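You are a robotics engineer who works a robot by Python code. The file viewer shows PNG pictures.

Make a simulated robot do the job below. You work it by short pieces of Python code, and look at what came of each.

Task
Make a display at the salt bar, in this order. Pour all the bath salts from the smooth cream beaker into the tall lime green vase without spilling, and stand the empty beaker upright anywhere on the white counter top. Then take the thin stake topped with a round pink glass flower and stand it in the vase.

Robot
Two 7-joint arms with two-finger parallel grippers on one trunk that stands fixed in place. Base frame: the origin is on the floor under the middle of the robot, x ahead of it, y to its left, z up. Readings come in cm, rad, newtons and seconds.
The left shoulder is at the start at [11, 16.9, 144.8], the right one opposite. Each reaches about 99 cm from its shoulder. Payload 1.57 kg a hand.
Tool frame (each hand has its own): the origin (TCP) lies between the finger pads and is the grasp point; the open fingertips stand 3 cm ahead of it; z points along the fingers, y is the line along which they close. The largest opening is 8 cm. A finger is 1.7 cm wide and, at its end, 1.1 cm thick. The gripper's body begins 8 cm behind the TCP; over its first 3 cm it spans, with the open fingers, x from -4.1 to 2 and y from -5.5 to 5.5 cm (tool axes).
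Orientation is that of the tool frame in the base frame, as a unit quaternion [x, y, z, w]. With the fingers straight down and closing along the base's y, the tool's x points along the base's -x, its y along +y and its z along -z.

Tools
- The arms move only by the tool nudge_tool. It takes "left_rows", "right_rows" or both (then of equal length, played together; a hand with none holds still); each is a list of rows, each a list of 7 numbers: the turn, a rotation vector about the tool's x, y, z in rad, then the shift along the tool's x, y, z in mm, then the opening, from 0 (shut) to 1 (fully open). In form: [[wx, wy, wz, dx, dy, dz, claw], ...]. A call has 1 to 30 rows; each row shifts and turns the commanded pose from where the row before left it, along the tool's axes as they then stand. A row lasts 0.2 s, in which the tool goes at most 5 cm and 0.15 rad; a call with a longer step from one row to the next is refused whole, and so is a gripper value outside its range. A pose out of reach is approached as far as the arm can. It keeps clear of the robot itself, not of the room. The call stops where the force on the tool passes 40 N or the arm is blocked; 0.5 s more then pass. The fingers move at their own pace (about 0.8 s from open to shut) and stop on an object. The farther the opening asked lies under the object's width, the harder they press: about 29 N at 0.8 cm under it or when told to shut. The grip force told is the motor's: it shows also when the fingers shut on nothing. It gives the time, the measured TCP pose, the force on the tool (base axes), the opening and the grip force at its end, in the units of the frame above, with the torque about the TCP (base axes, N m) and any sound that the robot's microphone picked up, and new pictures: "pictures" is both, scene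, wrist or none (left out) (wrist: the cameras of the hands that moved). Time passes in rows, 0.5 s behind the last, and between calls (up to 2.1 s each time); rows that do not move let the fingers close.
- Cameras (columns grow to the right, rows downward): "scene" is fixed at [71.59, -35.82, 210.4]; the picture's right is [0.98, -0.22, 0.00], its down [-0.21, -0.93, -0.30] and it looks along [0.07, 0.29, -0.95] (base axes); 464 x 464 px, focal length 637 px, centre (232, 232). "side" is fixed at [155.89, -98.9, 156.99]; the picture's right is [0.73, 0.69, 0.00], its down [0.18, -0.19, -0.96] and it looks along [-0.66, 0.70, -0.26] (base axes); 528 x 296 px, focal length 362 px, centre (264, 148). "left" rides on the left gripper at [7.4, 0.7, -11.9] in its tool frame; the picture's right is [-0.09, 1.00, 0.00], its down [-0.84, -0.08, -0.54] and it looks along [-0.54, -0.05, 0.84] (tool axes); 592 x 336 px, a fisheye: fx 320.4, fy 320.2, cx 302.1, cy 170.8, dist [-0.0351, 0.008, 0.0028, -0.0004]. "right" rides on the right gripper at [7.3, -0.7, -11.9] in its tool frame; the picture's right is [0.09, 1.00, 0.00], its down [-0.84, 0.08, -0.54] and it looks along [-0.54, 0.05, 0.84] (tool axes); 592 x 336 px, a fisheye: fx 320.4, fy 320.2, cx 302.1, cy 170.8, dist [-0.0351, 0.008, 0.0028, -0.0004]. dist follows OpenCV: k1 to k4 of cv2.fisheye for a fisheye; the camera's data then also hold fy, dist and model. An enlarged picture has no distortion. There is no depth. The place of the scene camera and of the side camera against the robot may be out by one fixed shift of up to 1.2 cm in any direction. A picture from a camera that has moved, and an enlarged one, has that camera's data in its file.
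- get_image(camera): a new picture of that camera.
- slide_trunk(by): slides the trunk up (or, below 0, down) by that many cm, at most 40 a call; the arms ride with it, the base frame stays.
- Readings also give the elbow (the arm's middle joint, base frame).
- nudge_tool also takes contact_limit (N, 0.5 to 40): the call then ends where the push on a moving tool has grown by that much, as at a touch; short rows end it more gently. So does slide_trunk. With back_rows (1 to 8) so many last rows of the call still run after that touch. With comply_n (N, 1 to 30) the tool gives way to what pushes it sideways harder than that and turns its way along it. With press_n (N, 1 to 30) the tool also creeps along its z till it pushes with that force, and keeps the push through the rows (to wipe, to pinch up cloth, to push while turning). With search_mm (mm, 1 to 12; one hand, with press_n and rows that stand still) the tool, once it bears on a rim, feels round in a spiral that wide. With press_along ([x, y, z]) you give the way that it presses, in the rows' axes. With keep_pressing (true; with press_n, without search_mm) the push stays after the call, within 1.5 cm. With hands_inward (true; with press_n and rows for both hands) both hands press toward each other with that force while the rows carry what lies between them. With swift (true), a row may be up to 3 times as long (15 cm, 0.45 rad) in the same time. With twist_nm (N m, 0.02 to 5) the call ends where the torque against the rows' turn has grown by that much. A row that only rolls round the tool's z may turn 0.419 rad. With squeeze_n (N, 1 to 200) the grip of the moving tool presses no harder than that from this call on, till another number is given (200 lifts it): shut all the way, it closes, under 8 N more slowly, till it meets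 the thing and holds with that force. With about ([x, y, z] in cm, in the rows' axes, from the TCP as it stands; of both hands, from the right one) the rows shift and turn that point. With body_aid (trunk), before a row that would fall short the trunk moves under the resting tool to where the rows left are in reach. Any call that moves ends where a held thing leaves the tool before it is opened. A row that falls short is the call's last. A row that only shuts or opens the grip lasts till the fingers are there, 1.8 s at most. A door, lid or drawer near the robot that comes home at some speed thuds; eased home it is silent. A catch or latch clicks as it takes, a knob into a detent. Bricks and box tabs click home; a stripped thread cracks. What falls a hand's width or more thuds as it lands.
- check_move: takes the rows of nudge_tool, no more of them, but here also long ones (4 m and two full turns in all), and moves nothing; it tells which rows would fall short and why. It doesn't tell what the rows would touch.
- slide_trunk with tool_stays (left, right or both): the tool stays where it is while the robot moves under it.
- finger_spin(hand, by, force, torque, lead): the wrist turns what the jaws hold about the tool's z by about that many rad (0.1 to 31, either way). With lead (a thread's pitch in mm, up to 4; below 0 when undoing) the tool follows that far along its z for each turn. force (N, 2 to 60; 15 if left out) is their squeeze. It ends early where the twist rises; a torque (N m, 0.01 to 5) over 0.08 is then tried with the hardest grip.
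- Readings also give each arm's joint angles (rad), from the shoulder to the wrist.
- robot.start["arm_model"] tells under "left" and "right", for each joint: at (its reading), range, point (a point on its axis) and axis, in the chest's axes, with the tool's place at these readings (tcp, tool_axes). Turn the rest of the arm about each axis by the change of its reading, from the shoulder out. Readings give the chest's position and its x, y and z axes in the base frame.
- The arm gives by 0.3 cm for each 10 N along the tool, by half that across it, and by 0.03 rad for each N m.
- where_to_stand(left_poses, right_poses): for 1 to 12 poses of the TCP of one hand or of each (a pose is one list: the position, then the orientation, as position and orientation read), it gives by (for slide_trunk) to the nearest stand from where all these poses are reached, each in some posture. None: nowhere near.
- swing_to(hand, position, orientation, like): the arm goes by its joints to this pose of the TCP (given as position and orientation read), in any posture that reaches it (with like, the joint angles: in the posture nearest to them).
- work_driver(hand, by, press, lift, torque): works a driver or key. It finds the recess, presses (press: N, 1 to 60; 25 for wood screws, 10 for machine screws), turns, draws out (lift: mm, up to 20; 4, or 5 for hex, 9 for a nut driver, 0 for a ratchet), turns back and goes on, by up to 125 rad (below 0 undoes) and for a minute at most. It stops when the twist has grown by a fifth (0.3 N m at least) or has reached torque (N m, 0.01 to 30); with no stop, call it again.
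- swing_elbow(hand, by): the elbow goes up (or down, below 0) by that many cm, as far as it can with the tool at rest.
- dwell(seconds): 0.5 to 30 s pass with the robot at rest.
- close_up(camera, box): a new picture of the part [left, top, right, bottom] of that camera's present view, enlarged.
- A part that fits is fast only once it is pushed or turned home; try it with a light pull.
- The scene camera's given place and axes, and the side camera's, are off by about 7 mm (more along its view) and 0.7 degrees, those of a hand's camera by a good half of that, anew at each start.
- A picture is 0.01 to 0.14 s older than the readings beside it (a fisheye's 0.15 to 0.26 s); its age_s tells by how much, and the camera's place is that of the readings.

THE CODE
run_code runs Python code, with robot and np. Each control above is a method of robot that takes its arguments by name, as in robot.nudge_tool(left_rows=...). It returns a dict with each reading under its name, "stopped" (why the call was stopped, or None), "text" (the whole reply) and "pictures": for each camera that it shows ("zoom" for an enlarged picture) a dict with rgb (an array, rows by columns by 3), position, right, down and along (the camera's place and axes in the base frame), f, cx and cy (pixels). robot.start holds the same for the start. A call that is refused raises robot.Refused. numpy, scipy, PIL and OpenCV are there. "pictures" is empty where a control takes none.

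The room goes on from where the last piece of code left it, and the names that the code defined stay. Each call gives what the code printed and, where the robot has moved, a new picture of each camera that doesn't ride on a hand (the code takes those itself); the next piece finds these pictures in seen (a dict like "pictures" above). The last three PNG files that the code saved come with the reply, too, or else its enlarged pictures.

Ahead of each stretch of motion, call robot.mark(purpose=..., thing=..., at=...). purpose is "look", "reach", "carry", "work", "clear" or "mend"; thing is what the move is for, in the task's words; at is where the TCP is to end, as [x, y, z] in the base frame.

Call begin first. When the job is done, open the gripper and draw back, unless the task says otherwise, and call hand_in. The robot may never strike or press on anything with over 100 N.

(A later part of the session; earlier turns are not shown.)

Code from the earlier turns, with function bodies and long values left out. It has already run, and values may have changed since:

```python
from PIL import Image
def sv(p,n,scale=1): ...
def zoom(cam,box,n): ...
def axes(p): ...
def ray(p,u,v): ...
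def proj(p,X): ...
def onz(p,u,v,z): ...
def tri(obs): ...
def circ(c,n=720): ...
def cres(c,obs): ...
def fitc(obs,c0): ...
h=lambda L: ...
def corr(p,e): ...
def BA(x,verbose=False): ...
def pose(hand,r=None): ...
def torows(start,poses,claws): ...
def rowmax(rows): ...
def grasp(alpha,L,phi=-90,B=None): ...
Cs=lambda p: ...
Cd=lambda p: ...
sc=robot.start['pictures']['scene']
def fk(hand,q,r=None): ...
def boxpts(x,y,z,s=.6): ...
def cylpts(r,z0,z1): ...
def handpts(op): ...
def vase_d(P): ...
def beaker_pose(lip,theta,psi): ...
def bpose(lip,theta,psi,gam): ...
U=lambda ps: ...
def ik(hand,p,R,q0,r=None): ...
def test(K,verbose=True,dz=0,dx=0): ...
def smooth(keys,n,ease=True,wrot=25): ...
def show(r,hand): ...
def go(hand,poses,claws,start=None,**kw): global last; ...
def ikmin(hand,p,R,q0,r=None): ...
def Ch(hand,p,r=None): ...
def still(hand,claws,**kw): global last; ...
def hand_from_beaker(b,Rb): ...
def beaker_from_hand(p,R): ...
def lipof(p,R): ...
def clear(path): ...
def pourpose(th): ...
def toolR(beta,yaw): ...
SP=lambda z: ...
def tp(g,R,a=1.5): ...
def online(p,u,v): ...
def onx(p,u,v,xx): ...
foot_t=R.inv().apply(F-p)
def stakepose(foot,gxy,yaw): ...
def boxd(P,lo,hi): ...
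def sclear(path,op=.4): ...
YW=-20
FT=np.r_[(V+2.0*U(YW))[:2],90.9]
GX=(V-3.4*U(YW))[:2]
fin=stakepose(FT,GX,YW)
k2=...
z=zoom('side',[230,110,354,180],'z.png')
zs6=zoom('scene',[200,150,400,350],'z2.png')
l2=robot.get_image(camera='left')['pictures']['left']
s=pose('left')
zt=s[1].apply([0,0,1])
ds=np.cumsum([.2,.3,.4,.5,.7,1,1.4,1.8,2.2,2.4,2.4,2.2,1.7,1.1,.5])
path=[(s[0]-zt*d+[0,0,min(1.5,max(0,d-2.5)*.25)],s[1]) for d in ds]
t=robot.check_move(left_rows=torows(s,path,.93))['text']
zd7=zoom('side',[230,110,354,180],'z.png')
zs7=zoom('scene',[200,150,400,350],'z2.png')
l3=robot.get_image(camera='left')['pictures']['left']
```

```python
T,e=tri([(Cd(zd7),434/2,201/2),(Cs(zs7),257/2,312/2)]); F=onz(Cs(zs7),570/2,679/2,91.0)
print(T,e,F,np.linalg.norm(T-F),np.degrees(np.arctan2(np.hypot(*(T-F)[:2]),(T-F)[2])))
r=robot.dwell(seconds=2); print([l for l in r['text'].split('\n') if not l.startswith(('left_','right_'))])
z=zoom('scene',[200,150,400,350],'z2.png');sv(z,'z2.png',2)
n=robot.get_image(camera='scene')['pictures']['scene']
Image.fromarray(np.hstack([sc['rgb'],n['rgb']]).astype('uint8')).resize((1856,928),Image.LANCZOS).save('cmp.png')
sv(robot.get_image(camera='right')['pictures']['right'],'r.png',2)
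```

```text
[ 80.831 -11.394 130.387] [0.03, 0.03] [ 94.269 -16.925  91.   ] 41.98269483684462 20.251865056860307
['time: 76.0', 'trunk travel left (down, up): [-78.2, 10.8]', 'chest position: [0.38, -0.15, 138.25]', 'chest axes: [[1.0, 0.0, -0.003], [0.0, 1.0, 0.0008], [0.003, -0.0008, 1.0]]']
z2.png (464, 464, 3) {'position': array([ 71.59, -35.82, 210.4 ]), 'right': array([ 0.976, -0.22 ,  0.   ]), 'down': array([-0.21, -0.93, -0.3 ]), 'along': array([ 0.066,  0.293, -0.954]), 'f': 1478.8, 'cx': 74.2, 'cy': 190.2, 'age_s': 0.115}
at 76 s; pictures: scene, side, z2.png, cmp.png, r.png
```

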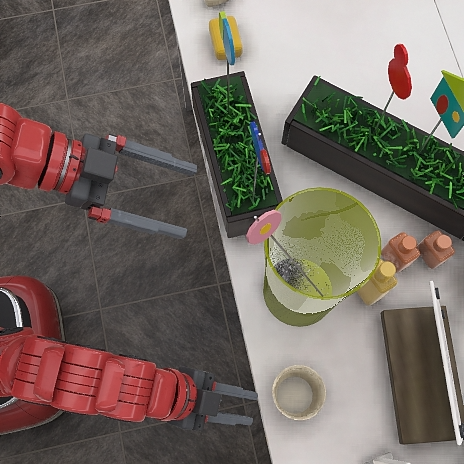

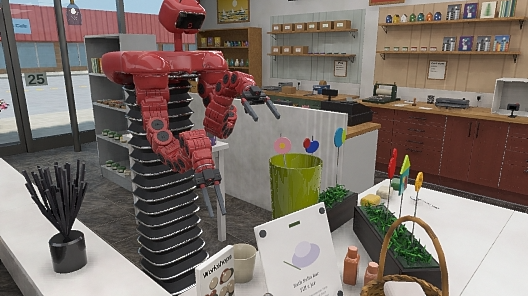

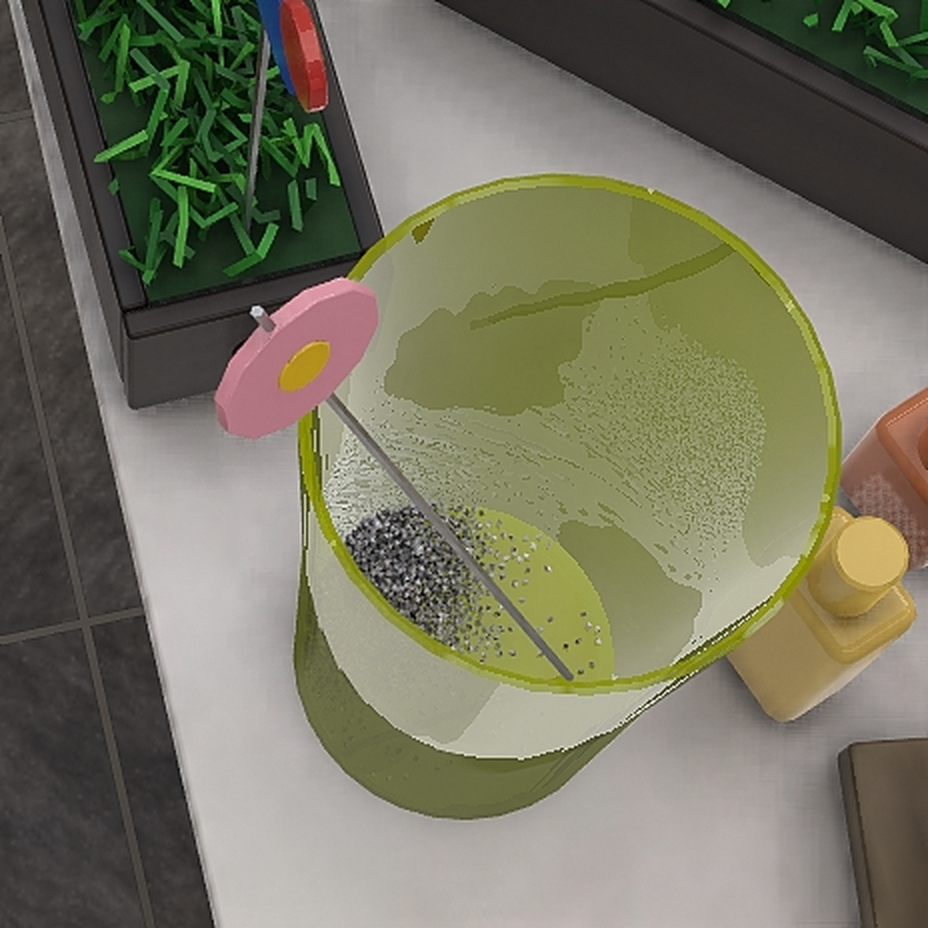

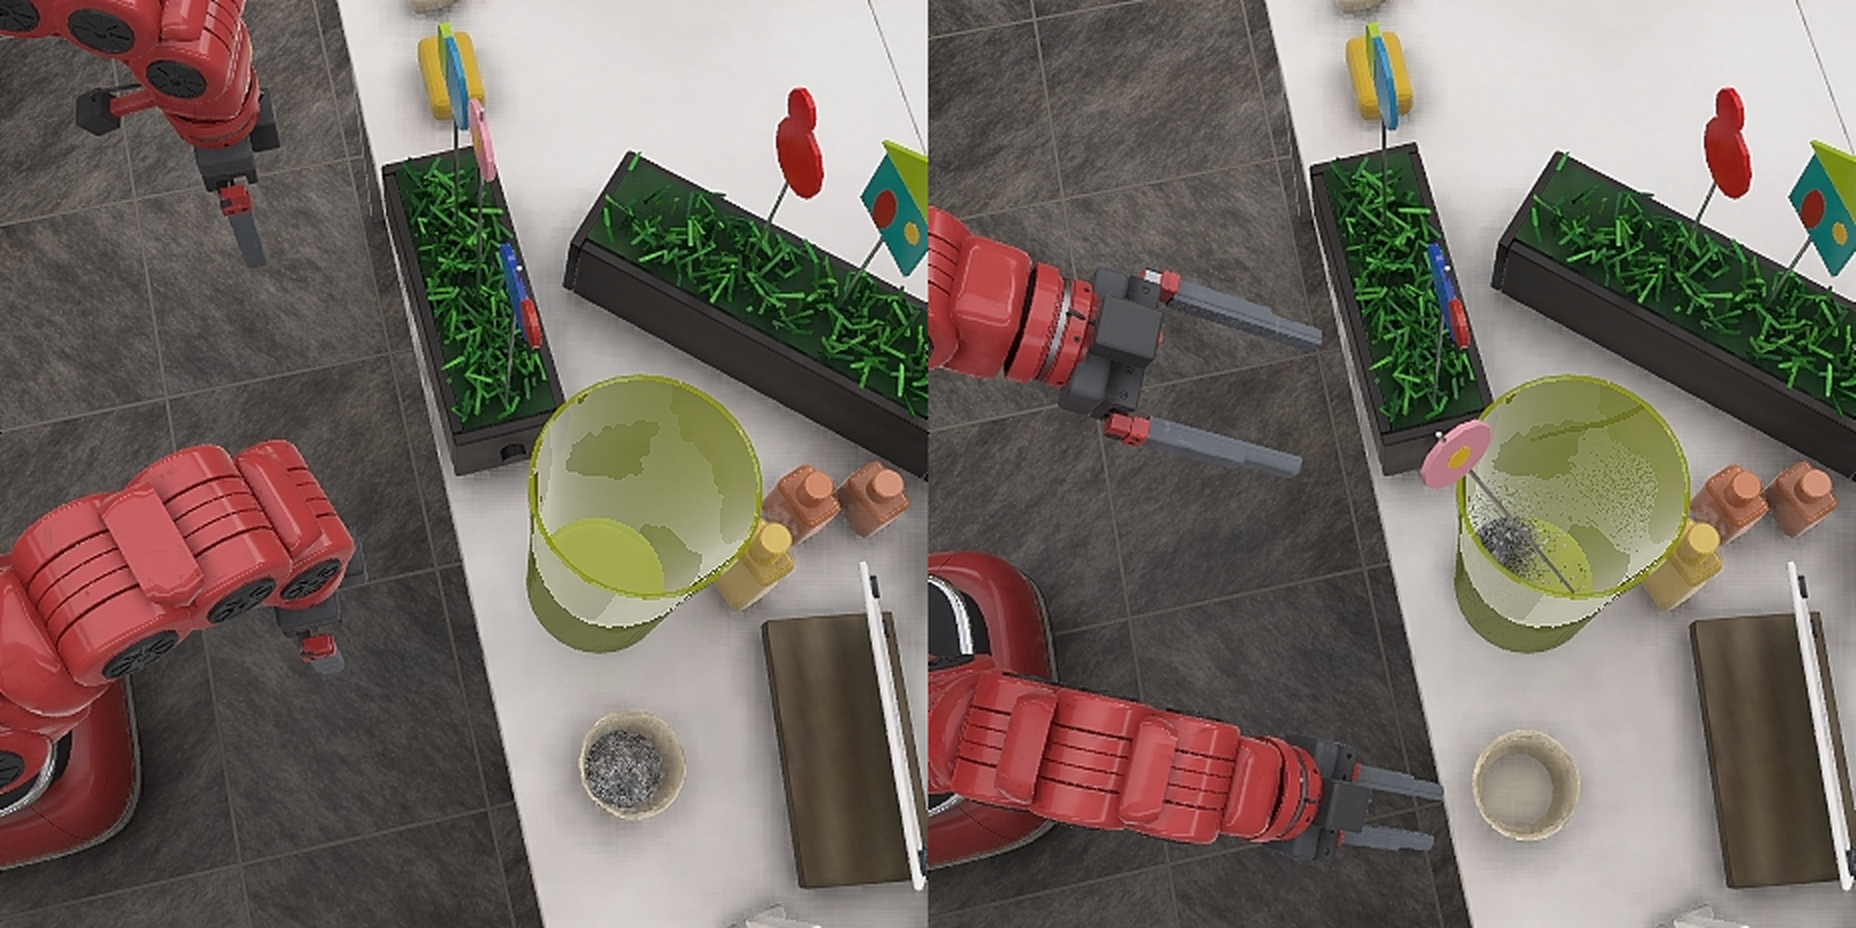

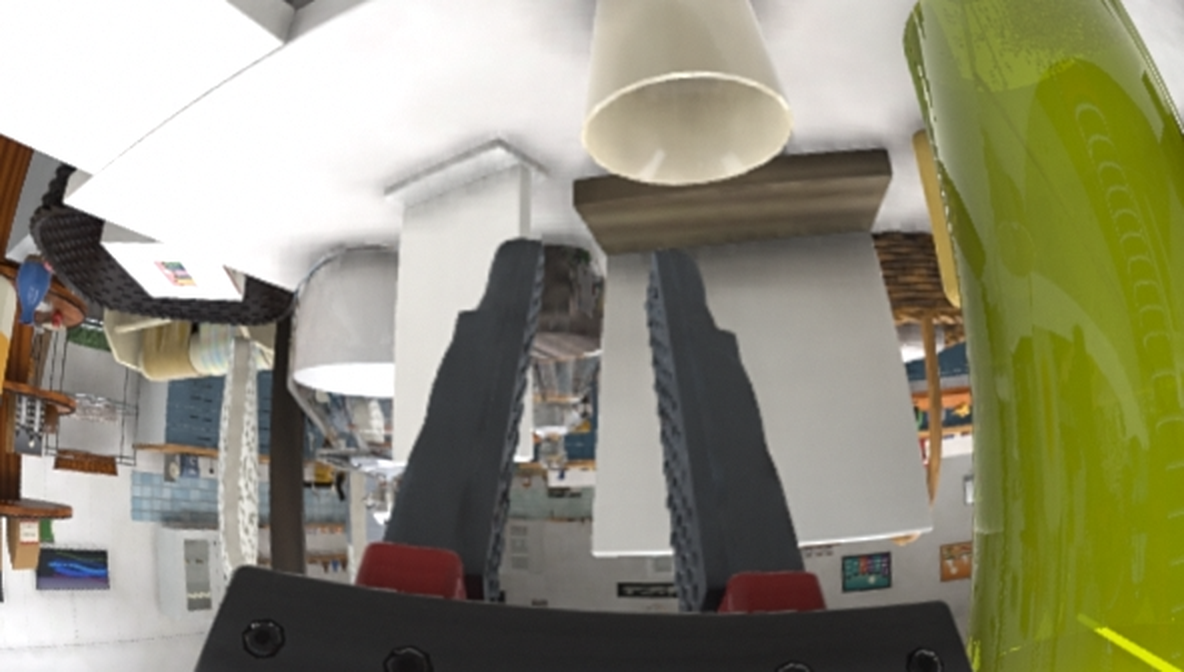

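Request:
hand_in()

```text
Handed in.
```

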